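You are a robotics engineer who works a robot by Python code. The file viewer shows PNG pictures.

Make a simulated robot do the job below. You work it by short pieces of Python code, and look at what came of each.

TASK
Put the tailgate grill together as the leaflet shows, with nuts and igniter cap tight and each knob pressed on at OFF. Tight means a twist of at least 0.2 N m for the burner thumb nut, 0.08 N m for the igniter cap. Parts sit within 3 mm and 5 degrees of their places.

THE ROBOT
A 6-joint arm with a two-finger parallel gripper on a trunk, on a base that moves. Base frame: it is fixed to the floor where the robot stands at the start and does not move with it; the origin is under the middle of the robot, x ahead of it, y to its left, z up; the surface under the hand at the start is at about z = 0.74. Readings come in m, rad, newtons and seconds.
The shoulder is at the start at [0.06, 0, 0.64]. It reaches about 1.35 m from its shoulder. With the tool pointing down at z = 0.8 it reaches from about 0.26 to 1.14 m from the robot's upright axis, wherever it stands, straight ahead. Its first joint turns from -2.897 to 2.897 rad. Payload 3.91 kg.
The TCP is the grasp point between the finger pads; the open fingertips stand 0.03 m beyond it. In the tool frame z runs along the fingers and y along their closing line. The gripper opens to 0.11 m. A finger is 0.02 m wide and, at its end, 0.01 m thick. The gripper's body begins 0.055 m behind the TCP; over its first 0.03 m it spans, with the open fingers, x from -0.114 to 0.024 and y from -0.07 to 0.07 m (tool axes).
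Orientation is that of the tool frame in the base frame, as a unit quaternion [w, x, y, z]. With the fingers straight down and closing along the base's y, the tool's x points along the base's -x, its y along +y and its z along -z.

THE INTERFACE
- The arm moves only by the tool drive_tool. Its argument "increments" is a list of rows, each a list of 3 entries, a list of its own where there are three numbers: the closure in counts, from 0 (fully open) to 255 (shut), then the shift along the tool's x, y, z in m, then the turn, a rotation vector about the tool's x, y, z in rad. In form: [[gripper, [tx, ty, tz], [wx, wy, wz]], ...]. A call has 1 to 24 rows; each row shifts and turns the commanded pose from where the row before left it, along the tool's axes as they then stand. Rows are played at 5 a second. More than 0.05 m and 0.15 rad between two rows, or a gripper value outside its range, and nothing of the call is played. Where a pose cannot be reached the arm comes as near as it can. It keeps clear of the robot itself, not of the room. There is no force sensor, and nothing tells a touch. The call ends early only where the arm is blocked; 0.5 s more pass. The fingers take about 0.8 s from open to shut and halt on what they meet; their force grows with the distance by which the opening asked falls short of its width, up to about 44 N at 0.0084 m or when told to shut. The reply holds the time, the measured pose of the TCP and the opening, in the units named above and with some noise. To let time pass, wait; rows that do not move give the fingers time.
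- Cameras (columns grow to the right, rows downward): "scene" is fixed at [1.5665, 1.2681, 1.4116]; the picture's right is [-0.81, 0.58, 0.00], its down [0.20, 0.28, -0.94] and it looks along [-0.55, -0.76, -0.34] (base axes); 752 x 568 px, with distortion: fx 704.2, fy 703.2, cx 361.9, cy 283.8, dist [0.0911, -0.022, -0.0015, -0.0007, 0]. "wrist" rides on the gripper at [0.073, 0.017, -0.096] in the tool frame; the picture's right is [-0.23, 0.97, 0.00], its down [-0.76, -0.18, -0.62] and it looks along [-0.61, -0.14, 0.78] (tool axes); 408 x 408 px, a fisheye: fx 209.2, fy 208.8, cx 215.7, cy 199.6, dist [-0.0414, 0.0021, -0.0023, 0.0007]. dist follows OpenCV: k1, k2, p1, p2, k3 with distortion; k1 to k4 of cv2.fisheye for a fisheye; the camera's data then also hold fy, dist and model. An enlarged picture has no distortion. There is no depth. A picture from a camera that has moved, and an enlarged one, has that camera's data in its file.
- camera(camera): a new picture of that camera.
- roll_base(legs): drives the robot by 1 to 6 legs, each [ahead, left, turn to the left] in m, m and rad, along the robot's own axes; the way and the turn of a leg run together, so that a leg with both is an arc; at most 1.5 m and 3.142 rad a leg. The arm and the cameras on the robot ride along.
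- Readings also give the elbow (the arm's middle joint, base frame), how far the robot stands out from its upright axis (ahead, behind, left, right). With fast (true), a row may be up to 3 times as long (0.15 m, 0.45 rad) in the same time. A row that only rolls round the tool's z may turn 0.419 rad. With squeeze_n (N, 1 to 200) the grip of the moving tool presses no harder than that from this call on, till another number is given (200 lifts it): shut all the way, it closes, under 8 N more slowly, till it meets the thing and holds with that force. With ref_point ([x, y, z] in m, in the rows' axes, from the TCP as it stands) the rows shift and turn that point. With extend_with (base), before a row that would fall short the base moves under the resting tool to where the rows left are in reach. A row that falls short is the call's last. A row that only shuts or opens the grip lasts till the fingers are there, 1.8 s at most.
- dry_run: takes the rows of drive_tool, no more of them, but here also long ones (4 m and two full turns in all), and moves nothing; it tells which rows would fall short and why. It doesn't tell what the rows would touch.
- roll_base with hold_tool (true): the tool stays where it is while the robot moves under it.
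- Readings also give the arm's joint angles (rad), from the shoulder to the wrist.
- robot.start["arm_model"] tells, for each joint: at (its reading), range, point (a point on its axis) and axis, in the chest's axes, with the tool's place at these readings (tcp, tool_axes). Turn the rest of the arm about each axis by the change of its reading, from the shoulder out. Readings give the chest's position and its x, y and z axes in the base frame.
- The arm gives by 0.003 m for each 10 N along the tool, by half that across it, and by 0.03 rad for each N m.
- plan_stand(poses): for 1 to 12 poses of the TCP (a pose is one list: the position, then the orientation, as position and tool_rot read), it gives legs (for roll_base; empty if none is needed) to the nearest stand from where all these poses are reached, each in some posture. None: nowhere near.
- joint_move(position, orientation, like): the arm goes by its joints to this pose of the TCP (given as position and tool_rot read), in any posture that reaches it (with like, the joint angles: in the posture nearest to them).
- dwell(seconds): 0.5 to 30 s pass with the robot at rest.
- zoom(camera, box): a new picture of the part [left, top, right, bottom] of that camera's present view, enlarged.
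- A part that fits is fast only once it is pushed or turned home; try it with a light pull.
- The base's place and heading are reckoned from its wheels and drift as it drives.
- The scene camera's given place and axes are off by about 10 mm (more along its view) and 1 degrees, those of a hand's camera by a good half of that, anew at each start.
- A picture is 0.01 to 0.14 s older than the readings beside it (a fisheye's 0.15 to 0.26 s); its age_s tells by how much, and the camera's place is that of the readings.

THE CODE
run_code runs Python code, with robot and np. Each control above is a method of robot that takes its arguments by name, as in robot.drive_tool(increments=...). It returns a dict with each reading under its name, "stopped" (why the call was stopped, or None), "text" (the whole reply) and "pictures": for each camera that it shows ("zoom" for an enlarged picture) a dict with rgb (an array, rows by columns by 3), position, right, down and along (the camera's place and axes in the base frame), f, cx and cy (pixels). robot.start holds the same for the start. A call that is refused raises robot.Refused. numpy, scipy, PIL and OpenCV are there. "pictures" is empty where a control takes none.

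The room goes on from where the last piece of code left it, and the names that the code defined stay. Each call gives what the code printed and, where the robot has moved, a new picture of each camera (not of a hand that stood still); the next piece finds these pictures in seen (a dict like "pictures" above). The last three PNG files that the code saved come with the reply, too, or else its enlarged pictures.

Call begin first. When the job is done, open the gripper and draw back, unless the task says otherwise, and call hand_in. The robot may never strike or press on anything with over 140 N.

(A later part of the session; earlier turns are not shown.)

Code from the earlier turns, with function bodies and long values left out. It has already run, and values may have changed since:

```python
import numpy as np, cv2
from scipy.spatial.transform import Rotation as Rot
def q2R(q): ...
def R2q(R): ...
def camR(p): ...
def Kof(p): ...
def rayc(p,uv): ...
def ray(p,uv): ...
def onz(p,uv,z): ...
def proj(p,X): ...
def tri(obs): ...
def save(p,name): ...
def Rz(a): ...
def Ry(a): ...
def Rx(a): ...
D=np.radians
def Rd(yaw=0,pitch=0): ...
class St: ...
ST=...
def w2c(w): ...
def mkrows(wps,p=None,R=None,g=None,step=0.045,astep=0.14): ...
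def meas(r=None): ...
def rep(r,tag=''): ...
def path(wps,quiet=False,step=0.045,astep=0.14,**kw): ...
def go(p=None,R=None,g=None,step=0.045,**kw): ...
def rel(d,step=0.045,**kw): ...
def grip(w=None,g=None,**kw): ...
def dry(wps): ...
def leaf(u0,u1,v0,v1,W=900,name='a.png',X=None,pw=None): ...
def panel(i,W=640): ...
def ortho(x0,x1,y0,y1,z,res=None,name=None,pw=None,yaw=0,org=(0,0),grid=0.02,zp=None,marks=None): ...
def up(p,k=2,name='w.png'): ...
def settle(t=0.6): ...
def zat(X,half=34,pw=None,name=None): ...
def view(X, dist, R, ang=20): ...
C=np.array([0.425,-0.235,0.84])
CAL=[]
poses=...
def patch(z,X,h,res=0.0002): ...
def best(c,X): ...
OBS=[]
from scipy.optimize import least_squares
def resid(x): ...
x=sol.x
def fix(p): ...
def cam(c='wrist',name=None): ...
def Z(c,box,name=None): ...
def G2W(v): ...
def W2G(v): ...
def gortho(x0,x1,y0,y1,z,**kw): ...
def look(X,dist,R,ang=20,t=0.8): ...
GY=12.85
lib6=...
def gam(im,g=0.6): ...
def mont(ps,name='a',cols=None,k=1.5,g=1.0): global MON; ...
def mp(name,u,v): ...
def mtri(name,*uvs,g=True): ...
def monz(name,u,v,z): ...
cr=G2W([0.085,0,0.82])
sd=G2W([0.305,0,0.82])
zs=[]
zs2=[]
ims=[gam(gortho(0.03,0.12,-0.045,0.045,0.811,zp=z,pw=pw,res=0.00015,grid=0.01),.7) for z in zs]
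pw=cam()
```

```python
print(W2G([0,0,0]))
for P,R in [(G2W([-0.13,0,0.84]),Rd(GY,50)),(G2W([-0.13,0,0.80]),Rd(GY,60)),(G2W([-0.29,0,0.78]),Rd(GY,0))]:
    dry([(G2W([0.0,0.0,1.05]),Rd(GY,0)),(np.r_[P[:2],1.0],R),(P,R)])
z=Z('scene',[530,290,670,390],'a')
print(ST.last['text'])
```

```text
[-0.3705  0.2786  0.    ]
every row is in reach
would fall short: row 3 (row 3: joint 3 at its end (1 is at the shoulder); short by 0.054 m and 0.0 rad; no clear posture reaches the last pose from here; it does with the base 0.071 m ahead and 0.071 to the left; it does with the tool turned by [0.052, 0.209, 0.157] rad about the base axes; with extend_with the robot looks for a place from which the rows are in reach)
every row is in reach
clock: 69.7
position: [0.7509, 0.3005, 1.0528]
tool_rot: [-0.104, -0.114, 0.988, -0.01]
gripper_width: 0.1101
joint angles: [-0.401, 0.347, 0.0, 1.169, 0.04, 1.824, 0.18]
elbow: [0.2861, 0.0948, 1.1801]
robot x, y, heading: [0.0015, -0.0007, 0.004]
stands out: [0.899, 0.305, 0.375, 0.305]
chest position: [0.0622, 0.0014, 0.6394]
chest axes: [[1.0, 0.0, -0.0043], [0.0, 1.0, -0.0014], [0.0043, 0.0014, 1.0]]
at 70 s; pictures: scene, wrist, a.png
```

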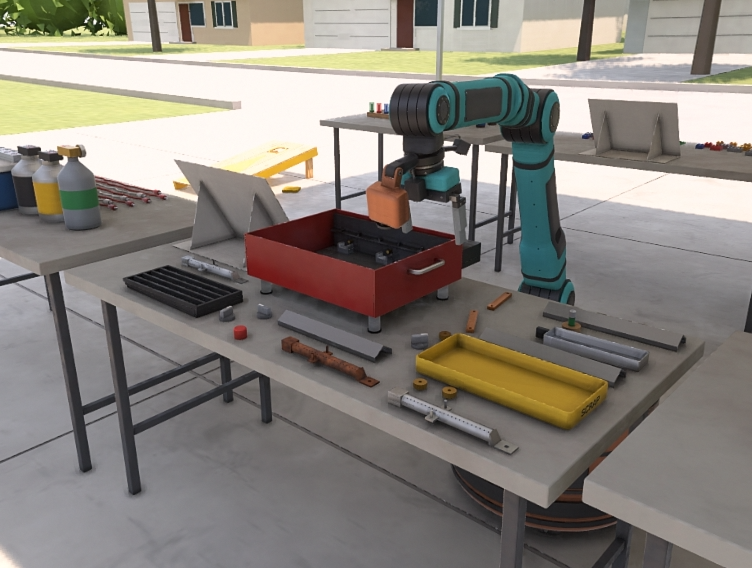

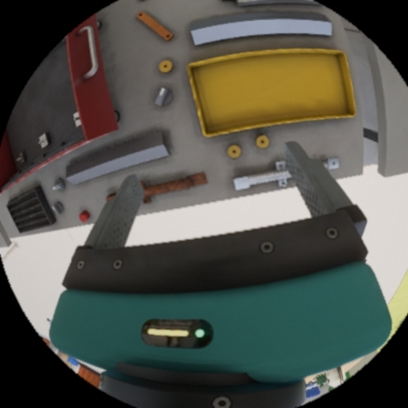

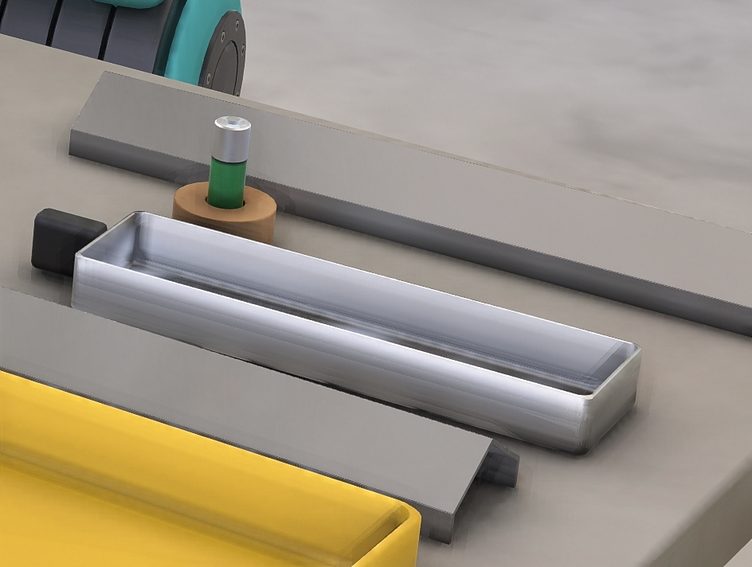

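```python
P=G2W([-0.15,-0.03,0.80]); R=Rd(GY,48)
wps=[(G2W([0.0,0.1,1.05]),Rd(GY,0)),(G2W([-0.15,-0.03,1.0]),Rd(GY,30)),(P+[0,0,0.06],R),(P,R)]
dry(wps)
```

```text
every row is in reach
at 70 s; pictures: scene, wrist
```

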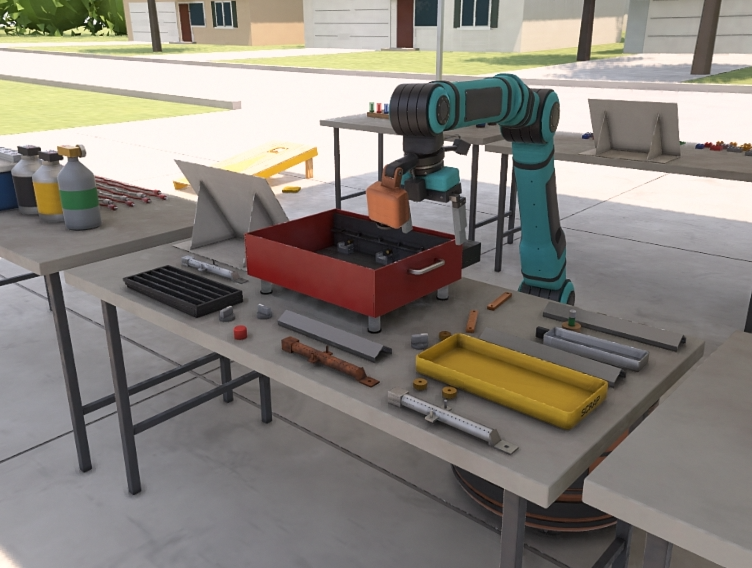

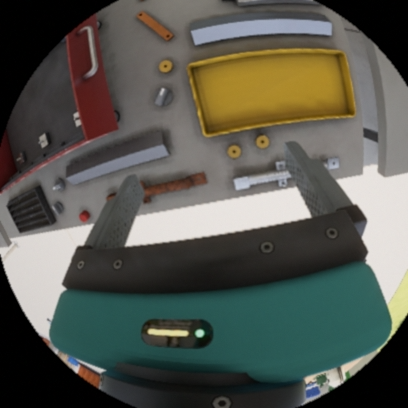

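```python
path(wps[:3]); settle(.8); pw=cam(); RA=[zat(G2W([-0.02,0,0.775]),45,pw)]
path(wps[3:]); settle(.8); pw=cam(); RA.append(zat(G2W([-0.02,0,0.775]),45,pw))
mont(RA,'a',k=2,g=.7); print(ST.last['text'])
```

```text
t=74.8 p [ 0.2848 -0.2533  0.8619] err mm [ 1.2 -1.5  1.9] rot err deg [-0.05  0.13  0.21] w 0.1101 
 t=76.5 p [ 0.284  -0.2537  0.8031] err mm [ 0.4 -1.9  3.1] rot err deg [0.06 0.14 0.26] w 0.1101 
clock: 77.3
position: [0.284, -0.2537, 0.803]
tool_rot: [0.403, -0.104, 0.908, 0.046]
gripper_width: 0.1101
joint angles: [1.314, -0.391, 0.0, 2.55, 0.934, 1.171, -2.012]
elbow: [0.0118, 0.1771, 1.2064]
robot x, y, heading: [0.0015, -0.0007, 0.004]
stands out: [0.339, 0.305, 0.305, 0.354]
chest position: [0.0606, -0.0001, 0.6395]
chest axes: [[1.0, 0.0, -0.001], [0.0, 1.0, 0.0], [0.001, 0.0, 1.0]]
at 77 s; pictures: scene, wrist, a.png
```

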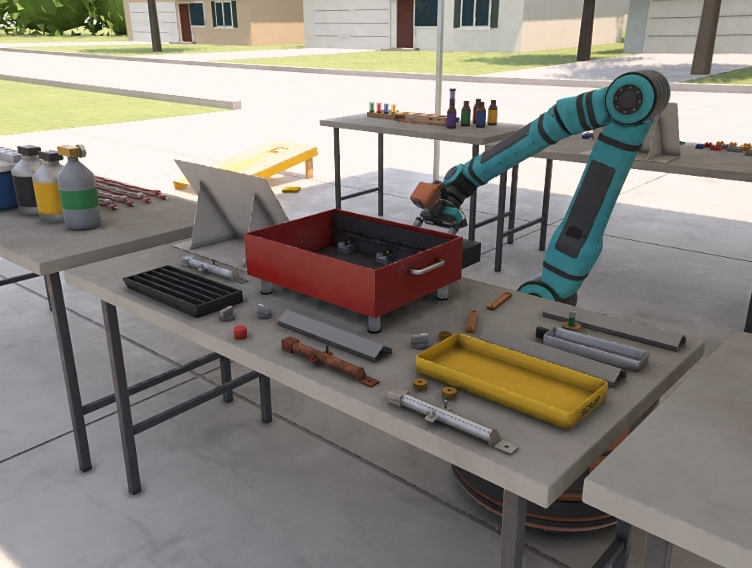

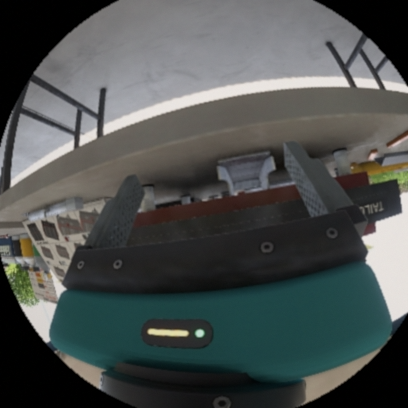

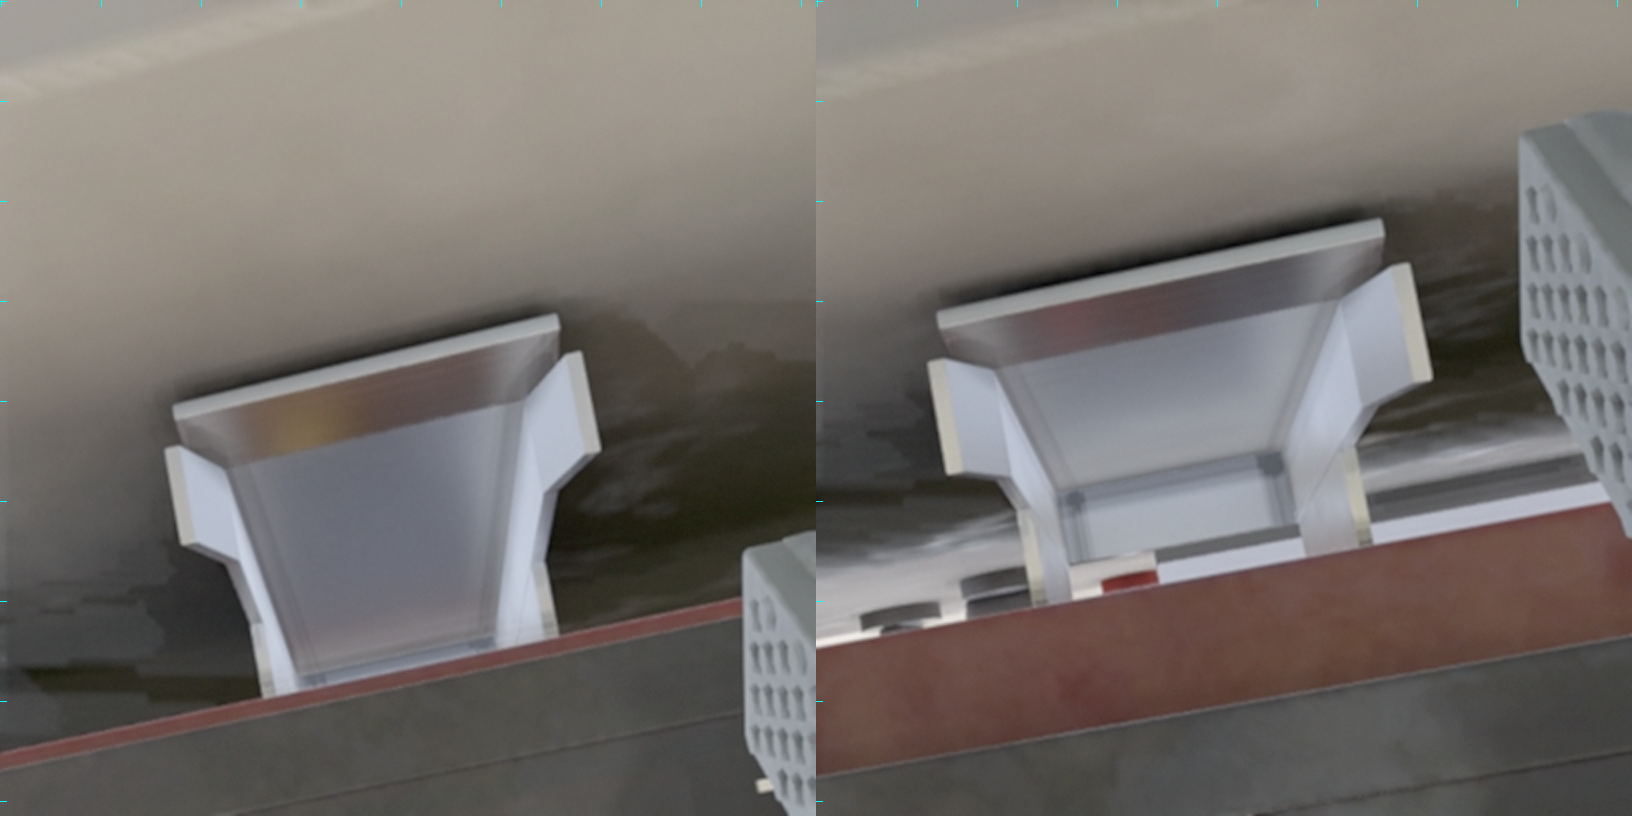

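```python
for n,a,b in [('lip R bottom',(174,406),(937,312)),('lip L bottom',(557,314),(1382,219)),('lip R top',(177,419),(941,329)),('lip L top',(560,328),(1384,236)),
 ('flare R low inner',(179,447),(944,359)),('flare L low inner',(568,354),(1394,266)),('flare R top in',(194,542),(961,472)),('flare L top in',(586,452),(1414,381)),
 ('throat R',(227,469),(997,371)),('throat L',(526,400),(1341,301)),('throat L top',(545,493),(1361,407)),('throat R top',(241,560),(1011,478)),('back R',(297,677),(1058,493)),('back L',(497,637),(1283,450)),('post L bottom',(534,565),(1343,449))]:
    print(n,end=' '); mtri('a',a,b)
def onx(p,uv,x):
    d=ray(p,uv)[0]@Rz(D(GY)); o=W2G(p['position']); return o+d*(x-o[0])/d[0]
print('red bottom',onx(*mp('a',1200,581),0.042), 'panel bottom',onx(*mp('a',1200,713),-0.045),onx(*mp('a',400,690),-0.045))
```

```text
lip R bottom W [ 0.4373 -0.2232  0.7434] G [ 0.0062 -0.0363  0.7434] [0.3, 0.3]
lip L bottom W [ 0.4212 -0.1527  0.7433] G [0.0062 0.036  0.7433] [0.4, 0.4]
lip R top W [ 0.436  -0.2232  0.7466] G [ 0.0049 -0.036   0.7466] [0.3, 0.3]
lip L top W [ 0.4211 -0.1528  0.746 ] G [0.0061 0.0359 0.746 ] [0.5, 0.5]
flare R low inner W [ 0.4382 -0.2234  0.7511] G [ 0.007  -0.0367  0.7511] [0.2, 0.2]
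flare L low inner W [ 0.4214 -0.1521  0.751 ] G [0.0065 0.0366 0.751 ] [0.5, 0.5]
flare R top in W [ 0.4374 -0.2238  0.7702] G [ 0.0062 -0.0369  0.7702] [0.3, 0.3]
flare L top in W [ 0.422  -0.1522  0.7696] G [0.007  0.0364 0.7696] [0.5, 0.5]
throat R W [ 0.4489 -0.2134  0.7519] G [ 0.0197 -0.0293  0.7519] [0.2, 0.2]
throat L W [ 0.4365 -0.156   0.7516] G [0.0204 0.0294 0.7516] [0.5, 0.5]
throat L top W [ 0.4395 -0.1549  0.7693] G [0.0235 0.0299 0.7693] [0.6, 0.6]
throat R top W [ 0.4493 -0.2139  0.7705] G [ 0.02   -0.0299  0.7705] [0.5, 0.5]
back R W [ 0.6041 -0.1794  0.7503] G [ 0.1785 -0.0307  0.7503] [0.1, 0.1]
back L W [ 0.5952 -0.1203  0.7495] G [0.183  0.029  0.7495] [0.5, 0.5]
post L bottom W [ 0.4776 -0.1461  0.7699] G [0.0627 0.03   0.7699] [0.4, 0.4]
red bottom [ 0.042  -0.0017  0.7916] panel bottom [-0.045  -0.0067  0.8161] [-0.045  -0.0044  0.8197]
at 77 s; pictures: none, as the robot has not moved
```

```python
path([(G2W([-0.15,-0.03,0.95]),Rd(GY,35)),(G2W([0.0,0.2,1.05]),Rd(GY,0))])
H=G2W([0.128,0.50,0.76]); T=[]
pw=look(H,0.26,Rd(GY+90,15),ang=20); T.append(zat(H,40,pw)); T.append(zat(G2W([0.12,0.70,0.76]),40,pw))
pw=look(G2W([0.125,0.60,0.76]),0.28,Rd(GY+20,0),ang=18); T.append(zat(H,40,pw)); T.append(zat(G2W([0.12,0.70,0.76]),40,pw))
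mont(T,'a')
```

```text
t=81.2 p [0.3786 0.005  1.0516] err mm [-0.1 -0.8  1.6] rot err deg [ 0.01 -0.11  0.25] w 0.1101 
 t=84.1 p [0.4448 0.2757 0.9023] err mm [-0.3 -0.1  2.6] rot err deg [-0.12  0.09  0.03] w 0.1101 
 t=87.3 p [0.4003 0.4207 0.9327] err mm [-0.4  1.   2.4] rot err deg [ 0.08  0.14 -0.08] w 0.1101
at 88 s; pictures: scene, wrist, a.png
```

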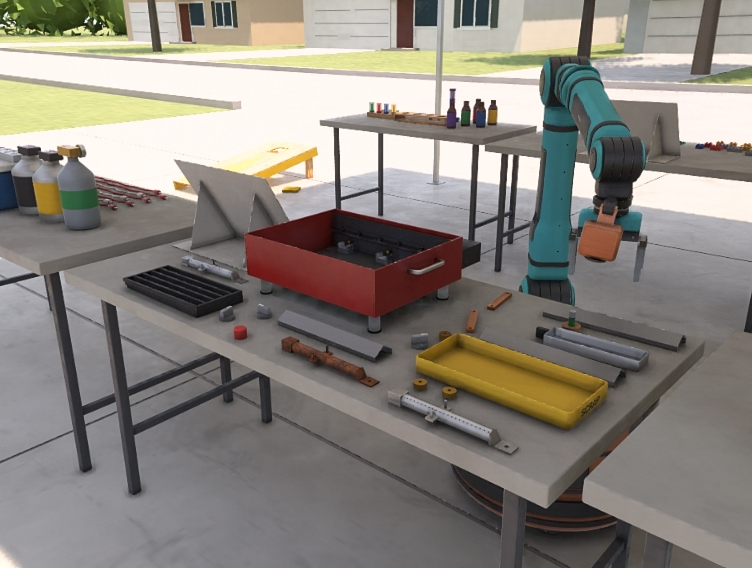

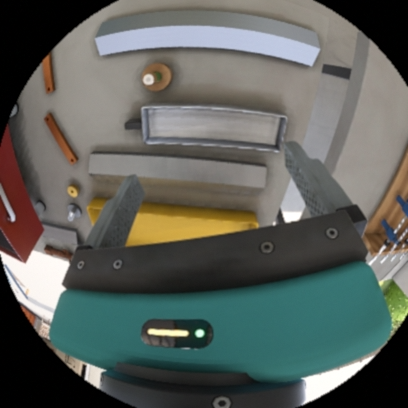

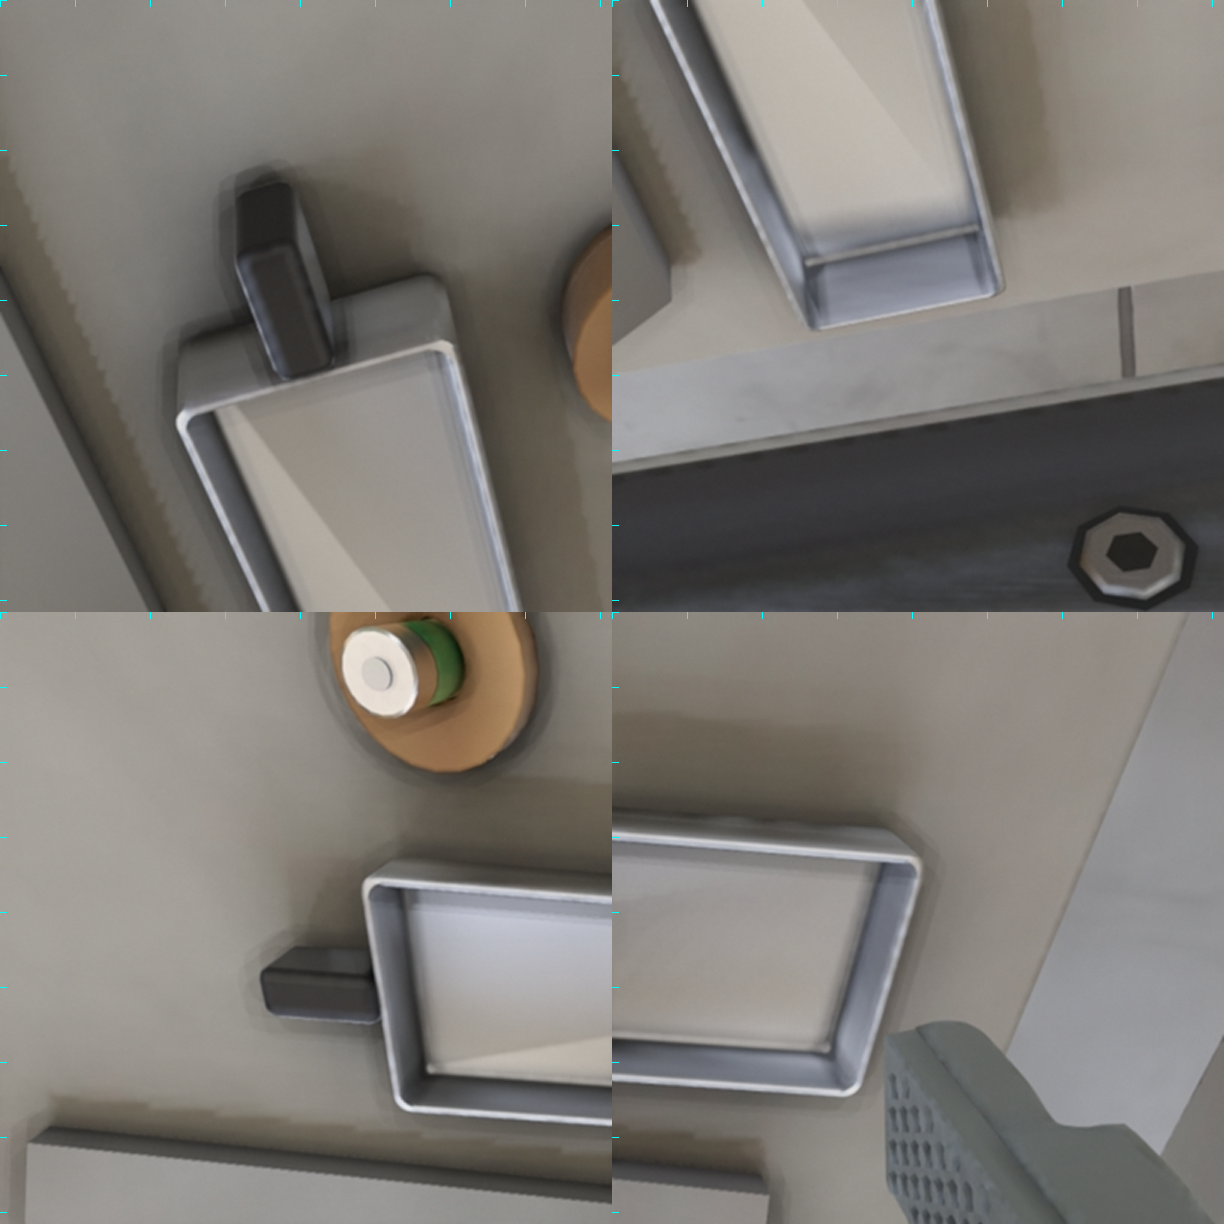

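```python
a=mtri('a',(448,346),(369,883)); b=mtri('a',(183,420),(402,1106)); c_=mtri('a',(999,291),(918,861)); d_=mtri('a',(817,327),(853,1091))
mtri('a',(265,250),(266,992)); mtri('a',(306,368),(377,1001)); print('bottom corner'); mtri('a',(432,277),(397,861))
ims=[gortho(0.085,0.175,0.46,0.55,0.768,zp=T[i],pw=pw,res=0.00015,grid=0.01) for i in (0,2)]+[gortho(0.075,0.165,0.64,0.73,0.768,zp=T[i],pw=pw,res=0.00015,grid=0.01) for i in (1,3)]
save(np.vstack([np.hstack([i[:598,:598] for i in ims[:2]]),np.hstack([i[:598,:598] for i in ims[2:]])]),'b.png')
grip(g=255); settle(); pw=cam(); p,R=meas()
z=zat(p+R@[0,0,0.02],34,pw); im=cv2.resize(z['rgb'],None,fx=2,fy=2,interpolation=cv2.INTER_CUBIC)
for q in [(0.01,0,0.03),(-0.01,0,0.03),(0.01,0.01,0.03),(0.01,-0.01,0.03),(0.01,0,0),(0.01,0,0.015)]:
    u,v=proj(z,p+R@np.array(q)); cv2.drawMarker(im,(int(2*u+.5),int(2*v+.5)),(255,0,255),cv2.MARKER_CROSS,14,1)
save(im,'c.png')
```

```text
W [0.4125 0.3268 0.764 ] G [0.1043 0.5055 0.764 ] [1.1, 1.1]
W [0.4632 0.3408 0.7649] G [0.1569 0.5078 0.7649] [1.0, 1.0]
W [0.3609 0.5158 0.7624] G [0.0961 0.7012 0.7624] [0.2, 0.2]
W [0.4102 0.529  0.7636] G [0.1471 0.7031 0.7636] [1.5, 1.5]
W [0.4455 0.3061 0.7648] G [0.1319 0.478  0.7648] [1.0, 1.0]
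W [0.4391 0.3312 0.7631] G [0.1313 0.5039 0.7631] [1.1, 1.1]
bottom corner
W [0.4129 0.3265 0.7408] G [0.1047 0.5051 0.7408] [0.5, 0.5]
 t=89.9 p [0.4   0.421 0.933] err mm [-0.7  1.3  2.7] rot err deg [ 0.22  0.06 -0.08] w 0.0000
at 91 s; pictures: scene, wrist, b.png, c.png
```

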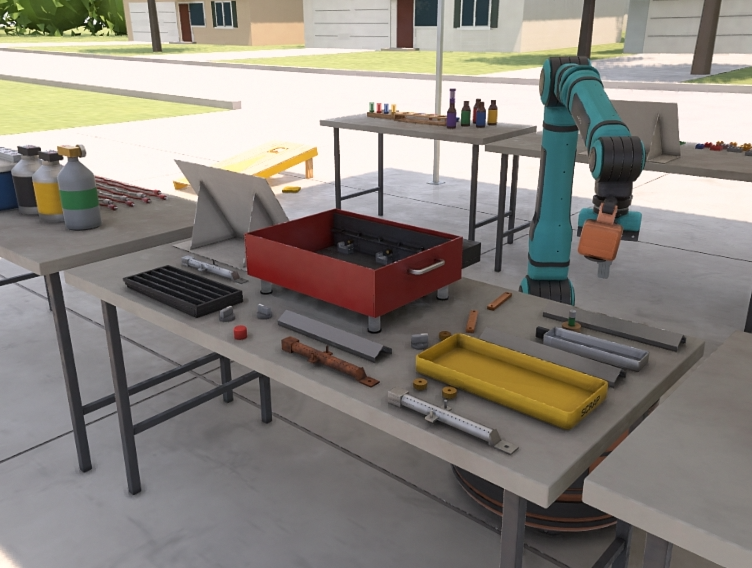

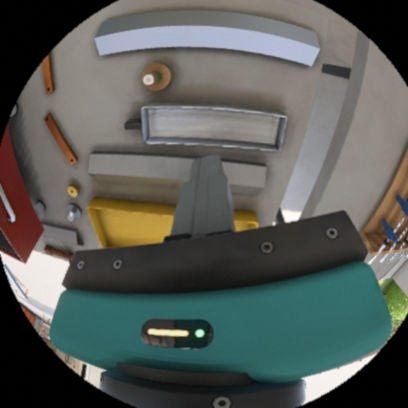

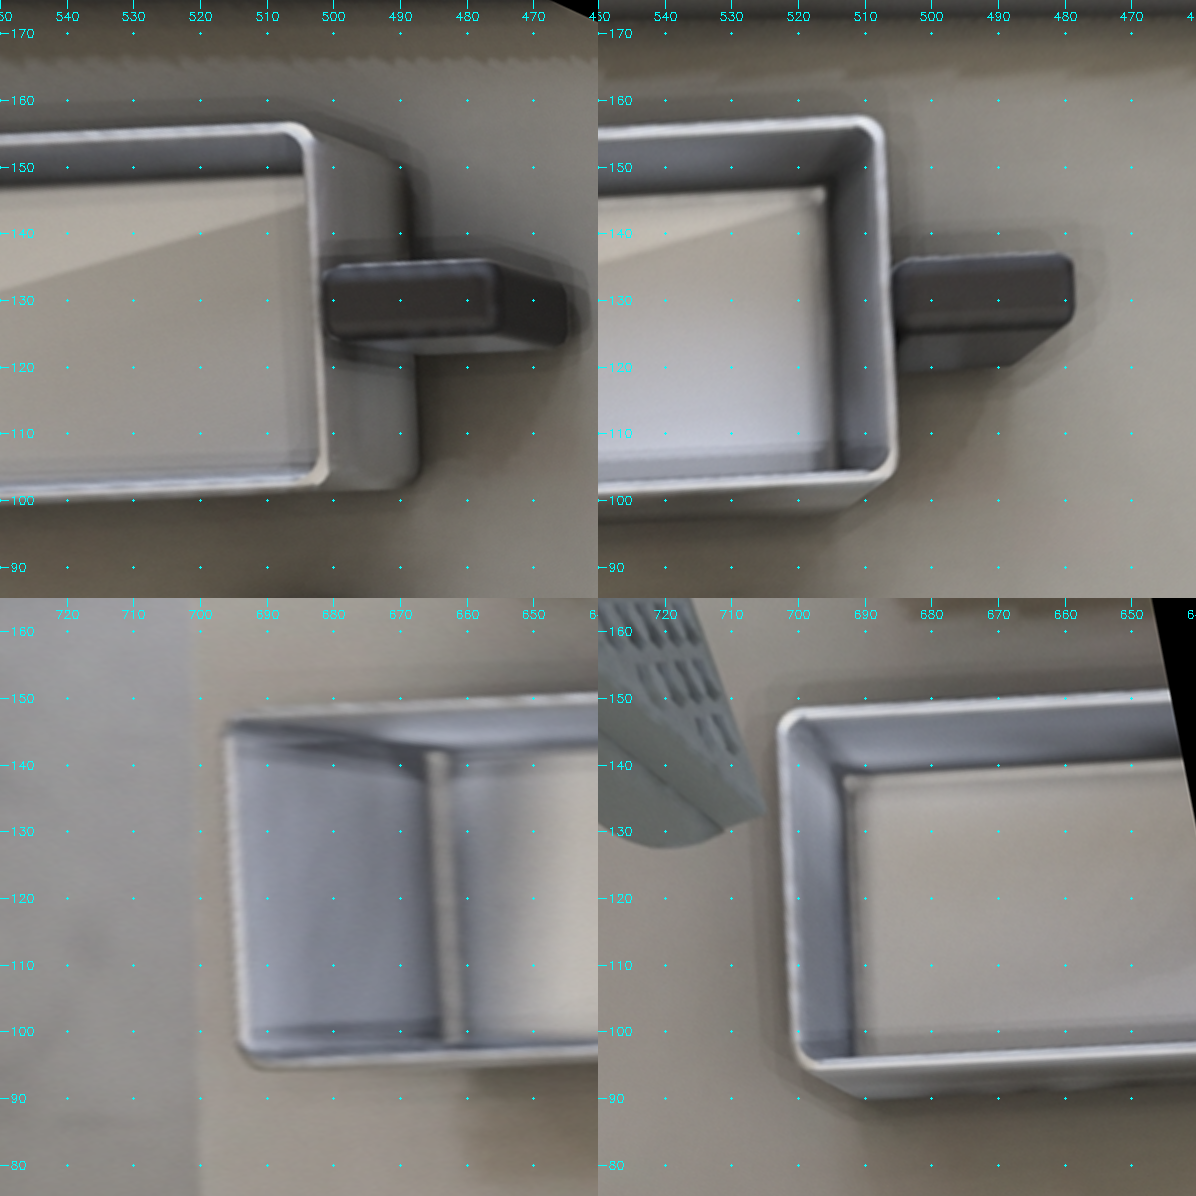

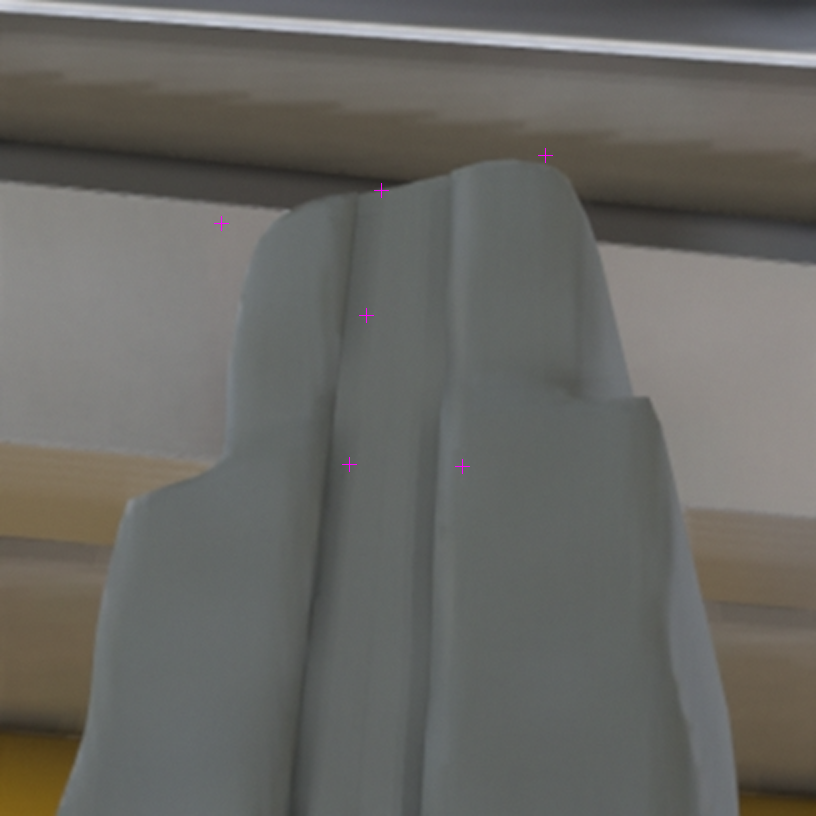

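```python
import time
FING=z; FINGpose=(p,R)
FP=x[6:].reshape(-1,3).copy()
TEMPL=[patch(best(CAL[0] if j<8 else CAL[10],FP[j])[1],FP[j],0.012) for j in range(len(FP))]
def match(z,j,X,rng=0.008,thr=0.85):
    I=patch(z,X,0.012+rng); s=cv2.matchTemplate(I,TEMPL[j],cv2.TM_CCOEFF_NORMED); _,mx,_,(u,v)=cv2.minMaxLoc(s)
    if mx<thr or min(u,v)==0 or max(u,v)==len(s)-1: return None
    du=0.5*(s[v,u-1]-s[v,u+1])/(s[v,u-1]-2*s[v,u]+s[v,u+1]); dv=0.5*(s[v-1,u]-s[v+1,u])/(s[v-1,u]-2*s[v,u]+s[v+1,u])
    n=(len(s)-1)/2; return X+np.array([u+du-n,v+dv-n,0])*0.0002
def obs_labels(pw):
    out=[]
    for j,X in enumerate(FP):
        u,v=proj(pw,X)
        if np.hypot(u-215,v-200)>180 or v>235: continue
        z=zat(X,34,pw); Xi=match(z,j,X)
        if Xi is not None:
            d=(Xi-z['position'])@camR(z); out.append((j,d/np.linalg.norm(d),Xi-X))
    return out
CAL2=[]
go(G2W([0.0,0.3,1.05]),Rd(GY+20,0)); go(G2W([-0.005,-0.06,1.03]),Rd(GY+20,0))
t0=time.time()
for zz,yaws in [(0.935,[-30,-70,-110,-70,-30,10,50,90,130]),(1.10,[130,70,10,-50,-110])]:
    for yw in yaws:
        go(G2W([-0.005,-0.06,zz]),Rd(yw,0),quiet=True); settle(1.0); pw=cam(); o=obs_labels(pw)
        CAL2.append(dict(pw=pw,o=o,r=ST.last,cmd=(ST.p.copy(),ST.R.copy()))); print(zz,yw,len(o),np.mean([a[2] for a in o],0)*1000,(meas()[0]-ST.p)*1000,ST.last['joint angles'])
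print(time.time()-t0)
```

```text
 t=93.4 p [0.3568 0.1033 1.0529] err mm [0.3 0.  2.9] rot err deg [0.19 0.17 0.14] w 0.0000 
 t=95.8 p [ 0.4309 -0.2485  1.0327] err mm [-0.8  0.3  2.7] rot err deg [ 0.36 -0.01  0.03] w 0.0000 
0.935 -30 5 [0.4219 0.7599 0.    ] [ 0.7322 -1.37    3.1   ] [0.593, -0.241, 0.0, 2.047, 0.002, 1.335, -0.072]
0.935 -70 6 [ 1.5089 -2.7406  0.    ] [ 0.5322 -0.27    1.8   ] [0.592, -0.239, 0.0, 2.047, 0.0, 1.337, 0.628]
0.935 -110 7 [-0.8471 -0.7805  0.    ] [-0.2678 -1.47    1.8   ] [0.593, -0.241, 0.0, 2.047, 0.002, 1.335, 1.328]
0.935 -70 6 [ 1.0073 -0.9663  0.    ] [-0.2678 -1.77    1.5   ] [0.592, -0.241, 0.0, 2.047, -0.002, 1.335, 0.635]
0.935 -30 5 [ 2.0459 -0.5824  0.    ] [ 0.2322 -0.57    1.4   ] [0.592, -0.241, 0.0, 2.049, -0.002, 1.333, -0.068]
0.935 10 7 [0.6005 1.7235 0.    ] [ 0.3322 -0.67    1.8   ] [0.592, -0.239, 0.0, 2.047, 0.0, 1.337, -0.768]
0.935 50 9 [-0.0786  0.5688  0.    ] [ 0.0322 -0.67    1.5   ] [0.593, -0.241, 0.0, 2.049, 0.0, 1.333, -1.466]
0.935 90 7 [-2.4787  1.0387  0.    ] [-0.6678 -0.27    1.5   ] [0.592, -0.241, 0.0, 2.049, 0.0, 1.333, -2.162]
0.935 130 6 [-1.7017  0.0745  0.    ] [-0.8678 -1.47    3.    ] [0.592, -0.241, 0.0, 2.047, 0.0, 1.337, -2.862]
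1.1 130 9 [-1.059 -0.693  0.   ] [ 0.7322 -2.27    0.5   ] [0.593, -0.241, 0.0, 1.749, 0.0, 1.635, -2.862]
1.1 70 11 [0.358  0.1425 0.    ] [ 0.1322 -0.77    2.    ] [0.592, -0.241, 0.0, 1.745, -0.002, 1.641, -1.813]
1.1 10 11 [-0.782   0.3374  0.    ] [-1.7678  0.03    1.5   ] [0.593, -0.243, 0.0, 1.749, 0.0, 1.639, -0.771]
1.1 -50 8 [-0.2541 -0.4392  0.    ] [ 0.1322 -0.67    1.9   ] [0.595, -0.241, 0.0, 1.747, 0.005, 1.639, 0.272]
1.1 -110 8 [-2.0914 -0.7241  0.    ] [-2.0678 -1.77    1.6   ] [0.595, -0.243, 0.0, 1.749, 0.002, 1.637, 1.325]
126.38577556610107
at 135 s; pictures: scene, wrist, 378_zoom.png, 379_zoom.png, 380_zoom.png
```

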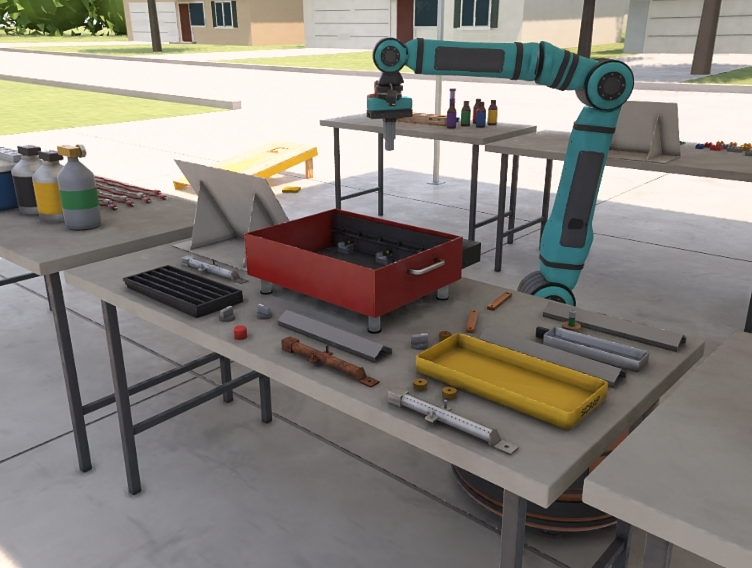

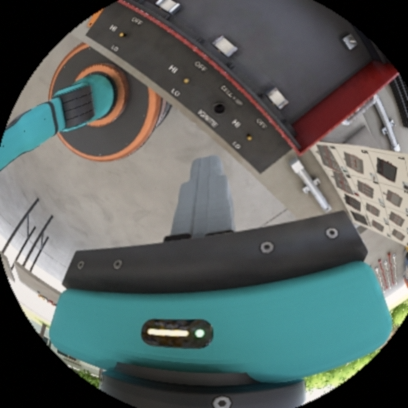

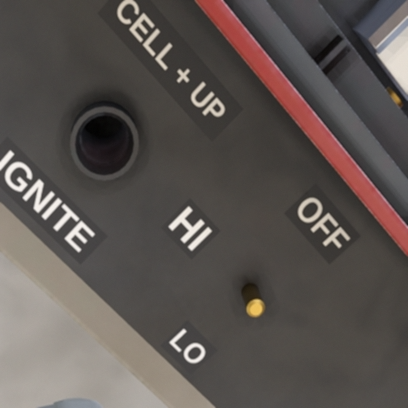

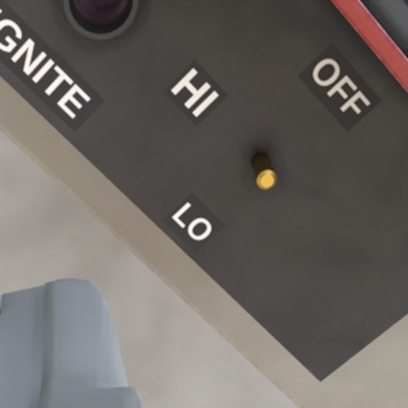

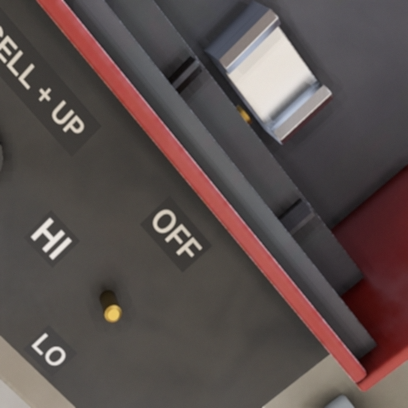

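```python
V=[]
for i,c in enumerate(CAL):
    yaw,pit,rol,dist,ang=poses[i]; R=Rz(D(yaw))@Rx(D(rol))@Rd(0,pit); P=view(C,dist,R,ang)
    V.append(dict(pw=c['pw'],o=[(j,d) for ii,j,d in OBS if ii==i],cmd=(P,R),r=c['r']))
for c in CAL2: V.append(dict(pw=c['pw'],o=[(j,d) for j,d,_ in c['o']],cmd=c['cmd'],r=c['r']))
# nominal mount from raw camera pose and reading
for v in V[:3]+V[-3:]:
    p,R=meas(v['r']); print(R.T@(v['pw']['raw'][0]-p), np.degrees(Rot.from_matrix(R.T@v['pw']['raw'][1]).as_rotvec()))
def fitHE(mode,verbose=False,sel=None):
    Vs=V if sel is None else [V[i] for i in sel]
    p,R=meas(V[0]['r']); Rm0=R.T@camR(V[0]['pw']); t0=R.T@(V[0]['pw']['position']-p)
    def res(x):
        Rm=Rm0@Rot.from_rotvec(x[:3]).as_matrix(); t=t0+x[3:6]; P=x[6:].reshape(-1,3); out=[]
        for v in Vs:
            p,R=v['cmd'] if mode=='cmd' else meas(v['r'])
            if mode=='mix': p=(p+v['cmd'][0]+[0,0,.002])/2; R=Rot.from_matrix([R,v['cmd'][1]]).mean().as_matrix()
            if mode=='cmd': p=p+[0,0,.002]
            js=[j for j,d in v['o']]; ds=np.array([d for j,d in v['o']])
            out.append(np.cross((P[js]-(p+R@t))@(R@Rm),ds)*1000)
        return out
    s=least_squares(lambda x:np.concatenate(res(x)).ravel(),np.r_[np.zeros(6),FP.ravel()])
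    x=s.x; rr=res(x); print(mode,'rms',np.sqrt(np.mean(np.concatenate(rr)**2)),'t',(t0+x[3:6])*1000,'drot',np.degrees(x[:3]),'dt',x[3:6]*1000,'P0',x[6:9])
    if verbose:
        for r in rr: print(r.mean(0),r.std(0))
    return Rm0@Rot.from_rotvec(x[:3]).as_matrix(),t0+x[3:6],x[6:].reshape(-1,3)
for m in ('cmd','meas','mix'): fitHE(m)
for m in ('cmd','meas','mix'): fitHE(m,sel=range(11,25))
fitHE('cmd',True);
```

```text
[ 0.0734  0.0171 -0.0973] [-27.2976 -34.5064  98.8024]
[ 0.0737  0.0176 -0.0961] [-27.4485 -34.6185  98.7997]
[ 0.0731  0.017  -0.096 ] [-27.4142 -34.4175  98.7061]
[ 0.073   0.0161 -0.0958] [-27.4028 -34.3072  98.8173]
[ 0.0733  0.0162 -0.0955] [-27.5556 -34.5431  98.631 ]
[ 0.073   0.0168 -0.0958] [-27.3994 -34.6193  98.803 ]
cmd rms 0.4514397793763733 t [  71.9587   20.2452 -103.3988] drot [-0.1026  1.0352 -0.1706] dt [ 1.8628 -4.0551 -1.596 ] P0 [ 0.3957 -0.1952  0.8666]
meas rms 0.396166221685951 t [  72.461   20.481 -100.53 ] drot [-0.3484  0.7263  0.2965] dt [ 2.3651 -3.8193  1.2727] P0 [ 0.3958 -0.1957  0.8654]
mix rms 0.30857636170692393 t [  72.2164   20.3634 -101.9637] drot [-0.2257  0.8817  0.0611] dt [ 2.1205 -3.937  -0.161 ] P0 [ 0.3958 -0.1954  0.866 ]
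cmd rms 0.4445548809398155 t [  71.0551   21.6695 -101.4535] drot [-0.0259  0.2054  0.9395] dt [ 0.9592 -2.6308  0.3492] P0 [ 0.397  -0.1943  0.865 ]
meas rms 0.3707386204784177 t [ 71.8045  24.6928 -99.0453] drot [-0.4425 -1.3184  2.9623] dt [1.7086 0.3925 2.7574] P0 [ 0.3987 -0.1936  0.8629]
mix rms 0.2827587479611155 t [73.0719 18.1944 -2.9689] drot [-0.2752  1.9615 -1.3285] dt [ 2.976  -6.1059 98.8339] P0 [ 0.3938 -0.1964  0.7665]
cmd rms 0.4514397793763733 t [  71.9587   20.2452 -103.3988] drot [-0.1026  1.0352 -0.1706] dt [ 1.8628 -4.0551 -1.596 ] P0 [ 0.3957 -0.1952  0.8666]
[-0.3617 -1.009  -0.3754] [0.2737 0.1722 0.1176]
[-0.4914  0.1619  0.0782] [0.1851 0.3072 0.2476]
[-0.6578  0.2457  0.1697] [0.1235 0.1098 0.2117]
[-0.151   0.286   0.0689] [0.0505 0.0682 0.0267]
[0.2301 0.105  0.0256] [0.0825 0.1462 0.0254]
[-0.2435 -0.0759  0.03  ] [0.0751 0.1343 0.0834]
[0.1689 0.2272 0.0394] [0.1452 0.153  0.0743]
[-0.1531 -0.5571 -0.1975] [0.124  0.0822 0.067 ]
[ 0.8636 -0.405  -0.1668] [0.3126 0.1189 0.3597]
[ 0.0047 -0.2231 -0.2343] [0.2378 0.1558 0.105 ]
[0.892  0.7066 0.1266] [0.0717 0.0786 0.2216]
[0.4737 0.0938 0.0226] [0.0783 0.0986 0.0733]
[-0.1748 -0.5283 -0.1804] [0.2093 0.099  0.1684]
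[-0.2899 -0.382  -0.1251] [0.1186 0.167  0.1439]
[ 0.4357 -0.324  -0.2586] [0.1236 0.2852 0.1909]
[0.5359 0.1384 0.0339] [0.1042 0.1482 0.0589]
[0.4281 0.343  0.0943] [0.0483 0.0478 0.1221]
[-0.0267  0.7509  0.1385] [0.0604 0.1288 0.1268]
[0.1349 0.6702 0.2218] [0.0439 0.1556 0.1866]
[-0.419   0.2406  0.0989] [0.191  0.0824 0.0918]
[-0.1663 -0.2221 -0.1104] [0.0992 0.1049 0.0657]
[ 0.3508 -0.7104 -0.3035] [0.2242 0.1622 0.0659]
[-0.9161  0.43    0.404 ] [0.1234 0.1615 0.2981]
[-0.7562 -0.3283 -0.0952] [0.1666 0.2376 0.1052]
[0.969  0.6407 0.3173] [0.0519 0.1118 0.1984]
at 135 s; pictures: none, as the robot has not moved
```

```python
tn=np.array([0.0733,0.0168,-0.0961]); Rn=Rot.from_matrix([meas(v['r'])[1].T@v['pw']['raw'][1] for v in V]).mean().as_matrix()
tn=np.mean([meas(v['r'])[1].T@(v['pw']['raw'][0]-meas(v['r'])[0]) for v in V],0); print(tn)
def ests(v):
    pc,Rc=v['cmd']; pm,Rm=meas(v['r']); Rk=v['pw']['raw'][1]@Rn.T; pk=v['pw']['raw'][0]-Rk@tn
    return pc,Rc,pm-pc,Rot.from_matrix(Rm@Rc.T).as_rotvec(),pk-pc,Rot.from_matrix(Rk@Rc.T).as_rotvec()
E=[ests(v) for v in V]
print('meas-cmd',np.mean([e[2] for e in E],0)*1e3,np.std([e[2] for e in E],0)*1e3,np.degrees(np.std([e[3] for e in E],0)))
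print('cam-cmd',np.mean([e[4] for e in E],0)*1e3,np.std([e[4] for e in E],0)*1e3,np.degrees(np.std([e[5] for e in E],0)))
print('cam-meas',np.std([e[4]-e[2] for e in E],0)*1e3,np.degrees(np.std([e[5]-e[3] for e in E],0)))
B=np.mean([e[2] for e in E],0)
def res(x):
    Rm=Rn@Rot.from_rotvec(x[:3]).as_matrix(); t=tn+x[3:6]; w=x[6:10]; P=x[10:].reshape(-1,3); out=[]
    for v,e in zip(V,E):
        p=e[0]+B+w[0]*(e[2]-B)+w[1]*(e[4]-B); R=Rot.from_rotvec(w[2]*e[3]+w[3]*e[5]).as_matrix()@e[1]
        js=[j for j,d in v['o']]; ds=np.array([d for j,d in v['o']])
        out.append(np.cross((P[js]-(p+R@t))@(R@Rm),ds)*1000)
    return np.concatenate(out).ravel()
s=least_squares(res,np.r_[np.zeros(6),[.3]*4,FP.ravel()]); xx=s.x
print(np.sqrt(np.mean(s.fun**2)),np.degrees(xx[:3]),(tn+xx[3:6])*1e3,xx[6:10]); print(W2G(xx[10:].reshape(-1,3)))
RM=Rn@Rot.from_rotvec(xx[:3]).as_matrix(); TM=tn+xx[3:6]
zz=dict(FING); zz['position']=TM; zz['right'],zz['down'],zz['along']=RM.T
print(proj(zz,[(0.01,0,0.03),(0.01,0,0.0),(0.01,0.01,0.03),(0.01,-0.01,0.03)])*2)
```

```text
[ 0.0734  0.0166 -0.0961]
meas-cmd [-0.0888 -0.5228  1.785 ] [0.7888 0.7748 0.6524] [0.1365 0.1194 0.0863]
cam-cmd [-0.4404 -0.7229  1.8005] [0.8596 1.0502 0.8119] [0.1265 0.1296 0.1176]
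cam-meas [0.8202 0.8665 0.8752] [0.0843 0.0847 0.0752]
0.2321027480335788 [ 0.2269  0.3364 -0.1337] [  72.1441   20.8568 -100.8896] [0.3522 0.2086 0.6337 0.4052]
[[-0.0284 -0.0002  0.8655]
 [-0.0005  0.0299  0.8655]
 [ 0.0305  0.0001  0.8654]
 [-0.0272 -0.0702  0.8654]
 [ 0.0289 -0.0696  0.8654]
 [-0.0002 -0.1098  0.8654]
 [-0.0277 -0.1398  0.8653]
 [ 0.0313 -0.1398  0.8653]
 [-0.0288  0.1416  0.8655]
 [-0.001   0.1717  0.8654]
 [ 0.0298  0.1417  0.866 ]]
[[408.1264 178.2619]
 [387.0811 453.3764]
 [572.499  143.5416]
 [246.8249 212.3335]]
at 135 s; pictures: none, as the robot has not moved
```

```python
FP=xx[10:].reshape(-1,3).copy()
lib7=r'''
def est(p,free=True):
    pm,Rm=meas(); Rk=p['raw'][1]@Rn.T; pk=p['raw'][0]-Rk@tn
    R=Rot.from_matrix([Rm,Rk]).mean(weights=[.6,.4]).as_matrix()
    q=0.62*pm+0.38*pk
    if free and np.linalg.norm(q-ST.p-B)<0.003: q=0.65*q+0.35*(ST.p+B)
    return q,R
FREE=True
def fix(p):
    if p.get('fixed'): return p
    p['raw']=(np.array(p['position']),camR(p))
    q,R=est(p,FREE); p['tcp'],p['R']=q,R; p['cmd']=(ST.p.copy(),ST.R.copy())
    p['position']=q+R@TM; p['right'],p['down'],p['along']=(R@RM).T; p['fixed']=True
    return p
def intool(p):
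    q=dict(p); q['position']=TM.copy(); q['right'],q['down'],q['along']=RM.T; return q
def circ(z,X,r,h=None,res=0.00005,rng=0.003,sign=1,ret=False):
    """centre of a disc of radius r (brighter than around for sign=1) in the plane z=X[2], by radial gradient score"""
    h=r+rng+0.002; n=int(h/res); g=np.arange(-n,n+1)*res; xx,yy=np.meshgrid(g,g)
    P=np.stack([X[0]+xx,X[1]+yy,np.full_like(xx,X[2])],-1)
    m=proj(z,P.reshape(-1,3)).reshape(*xx.shape,2).astype(np.float32)
    im=cv2.remap(z['rgb'],m[...,0],m[...,1],cv2.INTER_CUBIC); I=cv2.GaussianBlur(im.astype(np.float32).mean(2),(0,0),2)
    gy,gx=np.gradient(I); mag=np.hypot(gx,gy); s0=np.percentile(mag,90)+1e-6; gx=gx/(mag+s0); gy=gy/(mag+s0)
    k=int((r+0.0006)/res); g2=np.arange(-k,k+1)*res; ax,ay=np.meshgrid(g2,g2); rr=np.hypot(ax,ay)+1e-9; w=np.exp(-((rr-r)/0.00018)**2)
    s=-sign*(cv2.matchTemplate(gx,(w*ax/rr).astype(np.float32),cv2.TM_CCORR)+cv2.matchTemplate(gy,(w*ay/rr).astype(np.float32),cv2.TM_CCORR))/w.sum()
    _,mx,_,(u,v)=cv2.minMaxLoc(s); c=(len(s)-1)/2; Y=np.array(X)+np.array([u-c,v-c,0])*res
    if ret:
        cv2.circle(im,(u+k,v+k),int(r/res),(255,0,255),1); return Y,mx,im[::-1]
    return Y
'''
open('lib7.py','w').write(lib7); exec(lib7)
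grip(g=0,quiet=True)
OB={}
ims=[]
for P,R in [(G2W([0.03,-0.07,0.99]),Rd(GY,0)),(G2W([0.03,0.07,0.99]),Rd(GY,0)),(G2W([0.04,0.0,0.99]),Rd(GY+80,0)),(G2W([0.04,0.0,0.99]),Rd(GY-80,0)),(G2W([0.32,-0.07,0.98]),Rd(GY,0)),(G2W([0.32,0.07,0.98]),Rd(GY,0)),(G2W([0.27,0.02,0.98]),Rd(GY+80,0)),(G2W([0.27,-0.02,0.98]),Rd(GY-80,0))]:
    go(P,R,quiet=True); settle(1); pw=cam()
    for nm,xg,zg,rad in [('stem',0,0.881,0.0024),('stud',0.3123,0.8265,0.0018)]:
        for k in (-1,0,1):
            X=G2W([xg,k*0.14+xg*0.004,zg]); u,v=proj(pw,X)
            if np.hypot(u-215,v-200)>180 or v>225 or np.linalg.norm(X-pw['position'])>0.33: continue
            z=zat(X,34,pw); Y,mx,im=circ(z,X,rad,ret=True); OB.setdefault((nm,k),[]).append((z,proj(z,Y),mx)); ims.append(cv2.resize(im,(150,150))); print(nm,k,W2G(Y),round(mx,2))
while len(ims)%8: ims.append(ims[0]*0)
save(np.vstack([np.hstack(ims[i:i+8]) for i in range(0,len(ims),8)]),'a.png')
```

```text
stem -1 [-0.0004 -0.1409  0.881 ] 0.59
stem 0 [-0.0013 -0.0013  0.881 ] 0.61
stem -1 [ 0.0007 -0.1401  0.881 ] 0.45
stem 0 [-0.0002 -0.0005  0.881 ] 0.59
stem 1 [-0.0005  0.1384  0.881 ] 0.6
stem 0 [-0.0005 -0.0019  0.881 ] 0.58
stem 1 [-0.0005  0.1363  0.881 ] 0.4
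stem 0 [ 0.0008 -0.0007  0.881 ] 0.54
stud -1 [ 0.3144 -0.1394  0.8265] 0.56
stud 0 [0.3136 0.0002 0.8265] 0.59
stud 1 [0.3126 0.1402 0.8265] 0.49
stud 0 [0.3134 0.0005 0.8265] 0.61
stud 1 [0.3127 0.1404 0.8265] 0.57
stud 0 [ 0.3127 -0.      0.8265] 0.6
stud 1 [0.312  0.1399 0.8265] 0.46
stud -1 [ 0.314  -0.1388  0.8265] 0.52
stud 0 [0.3131 0.0008 0.8265] 0.6
at 167 s; pictures: scene, wrist, a.png
```

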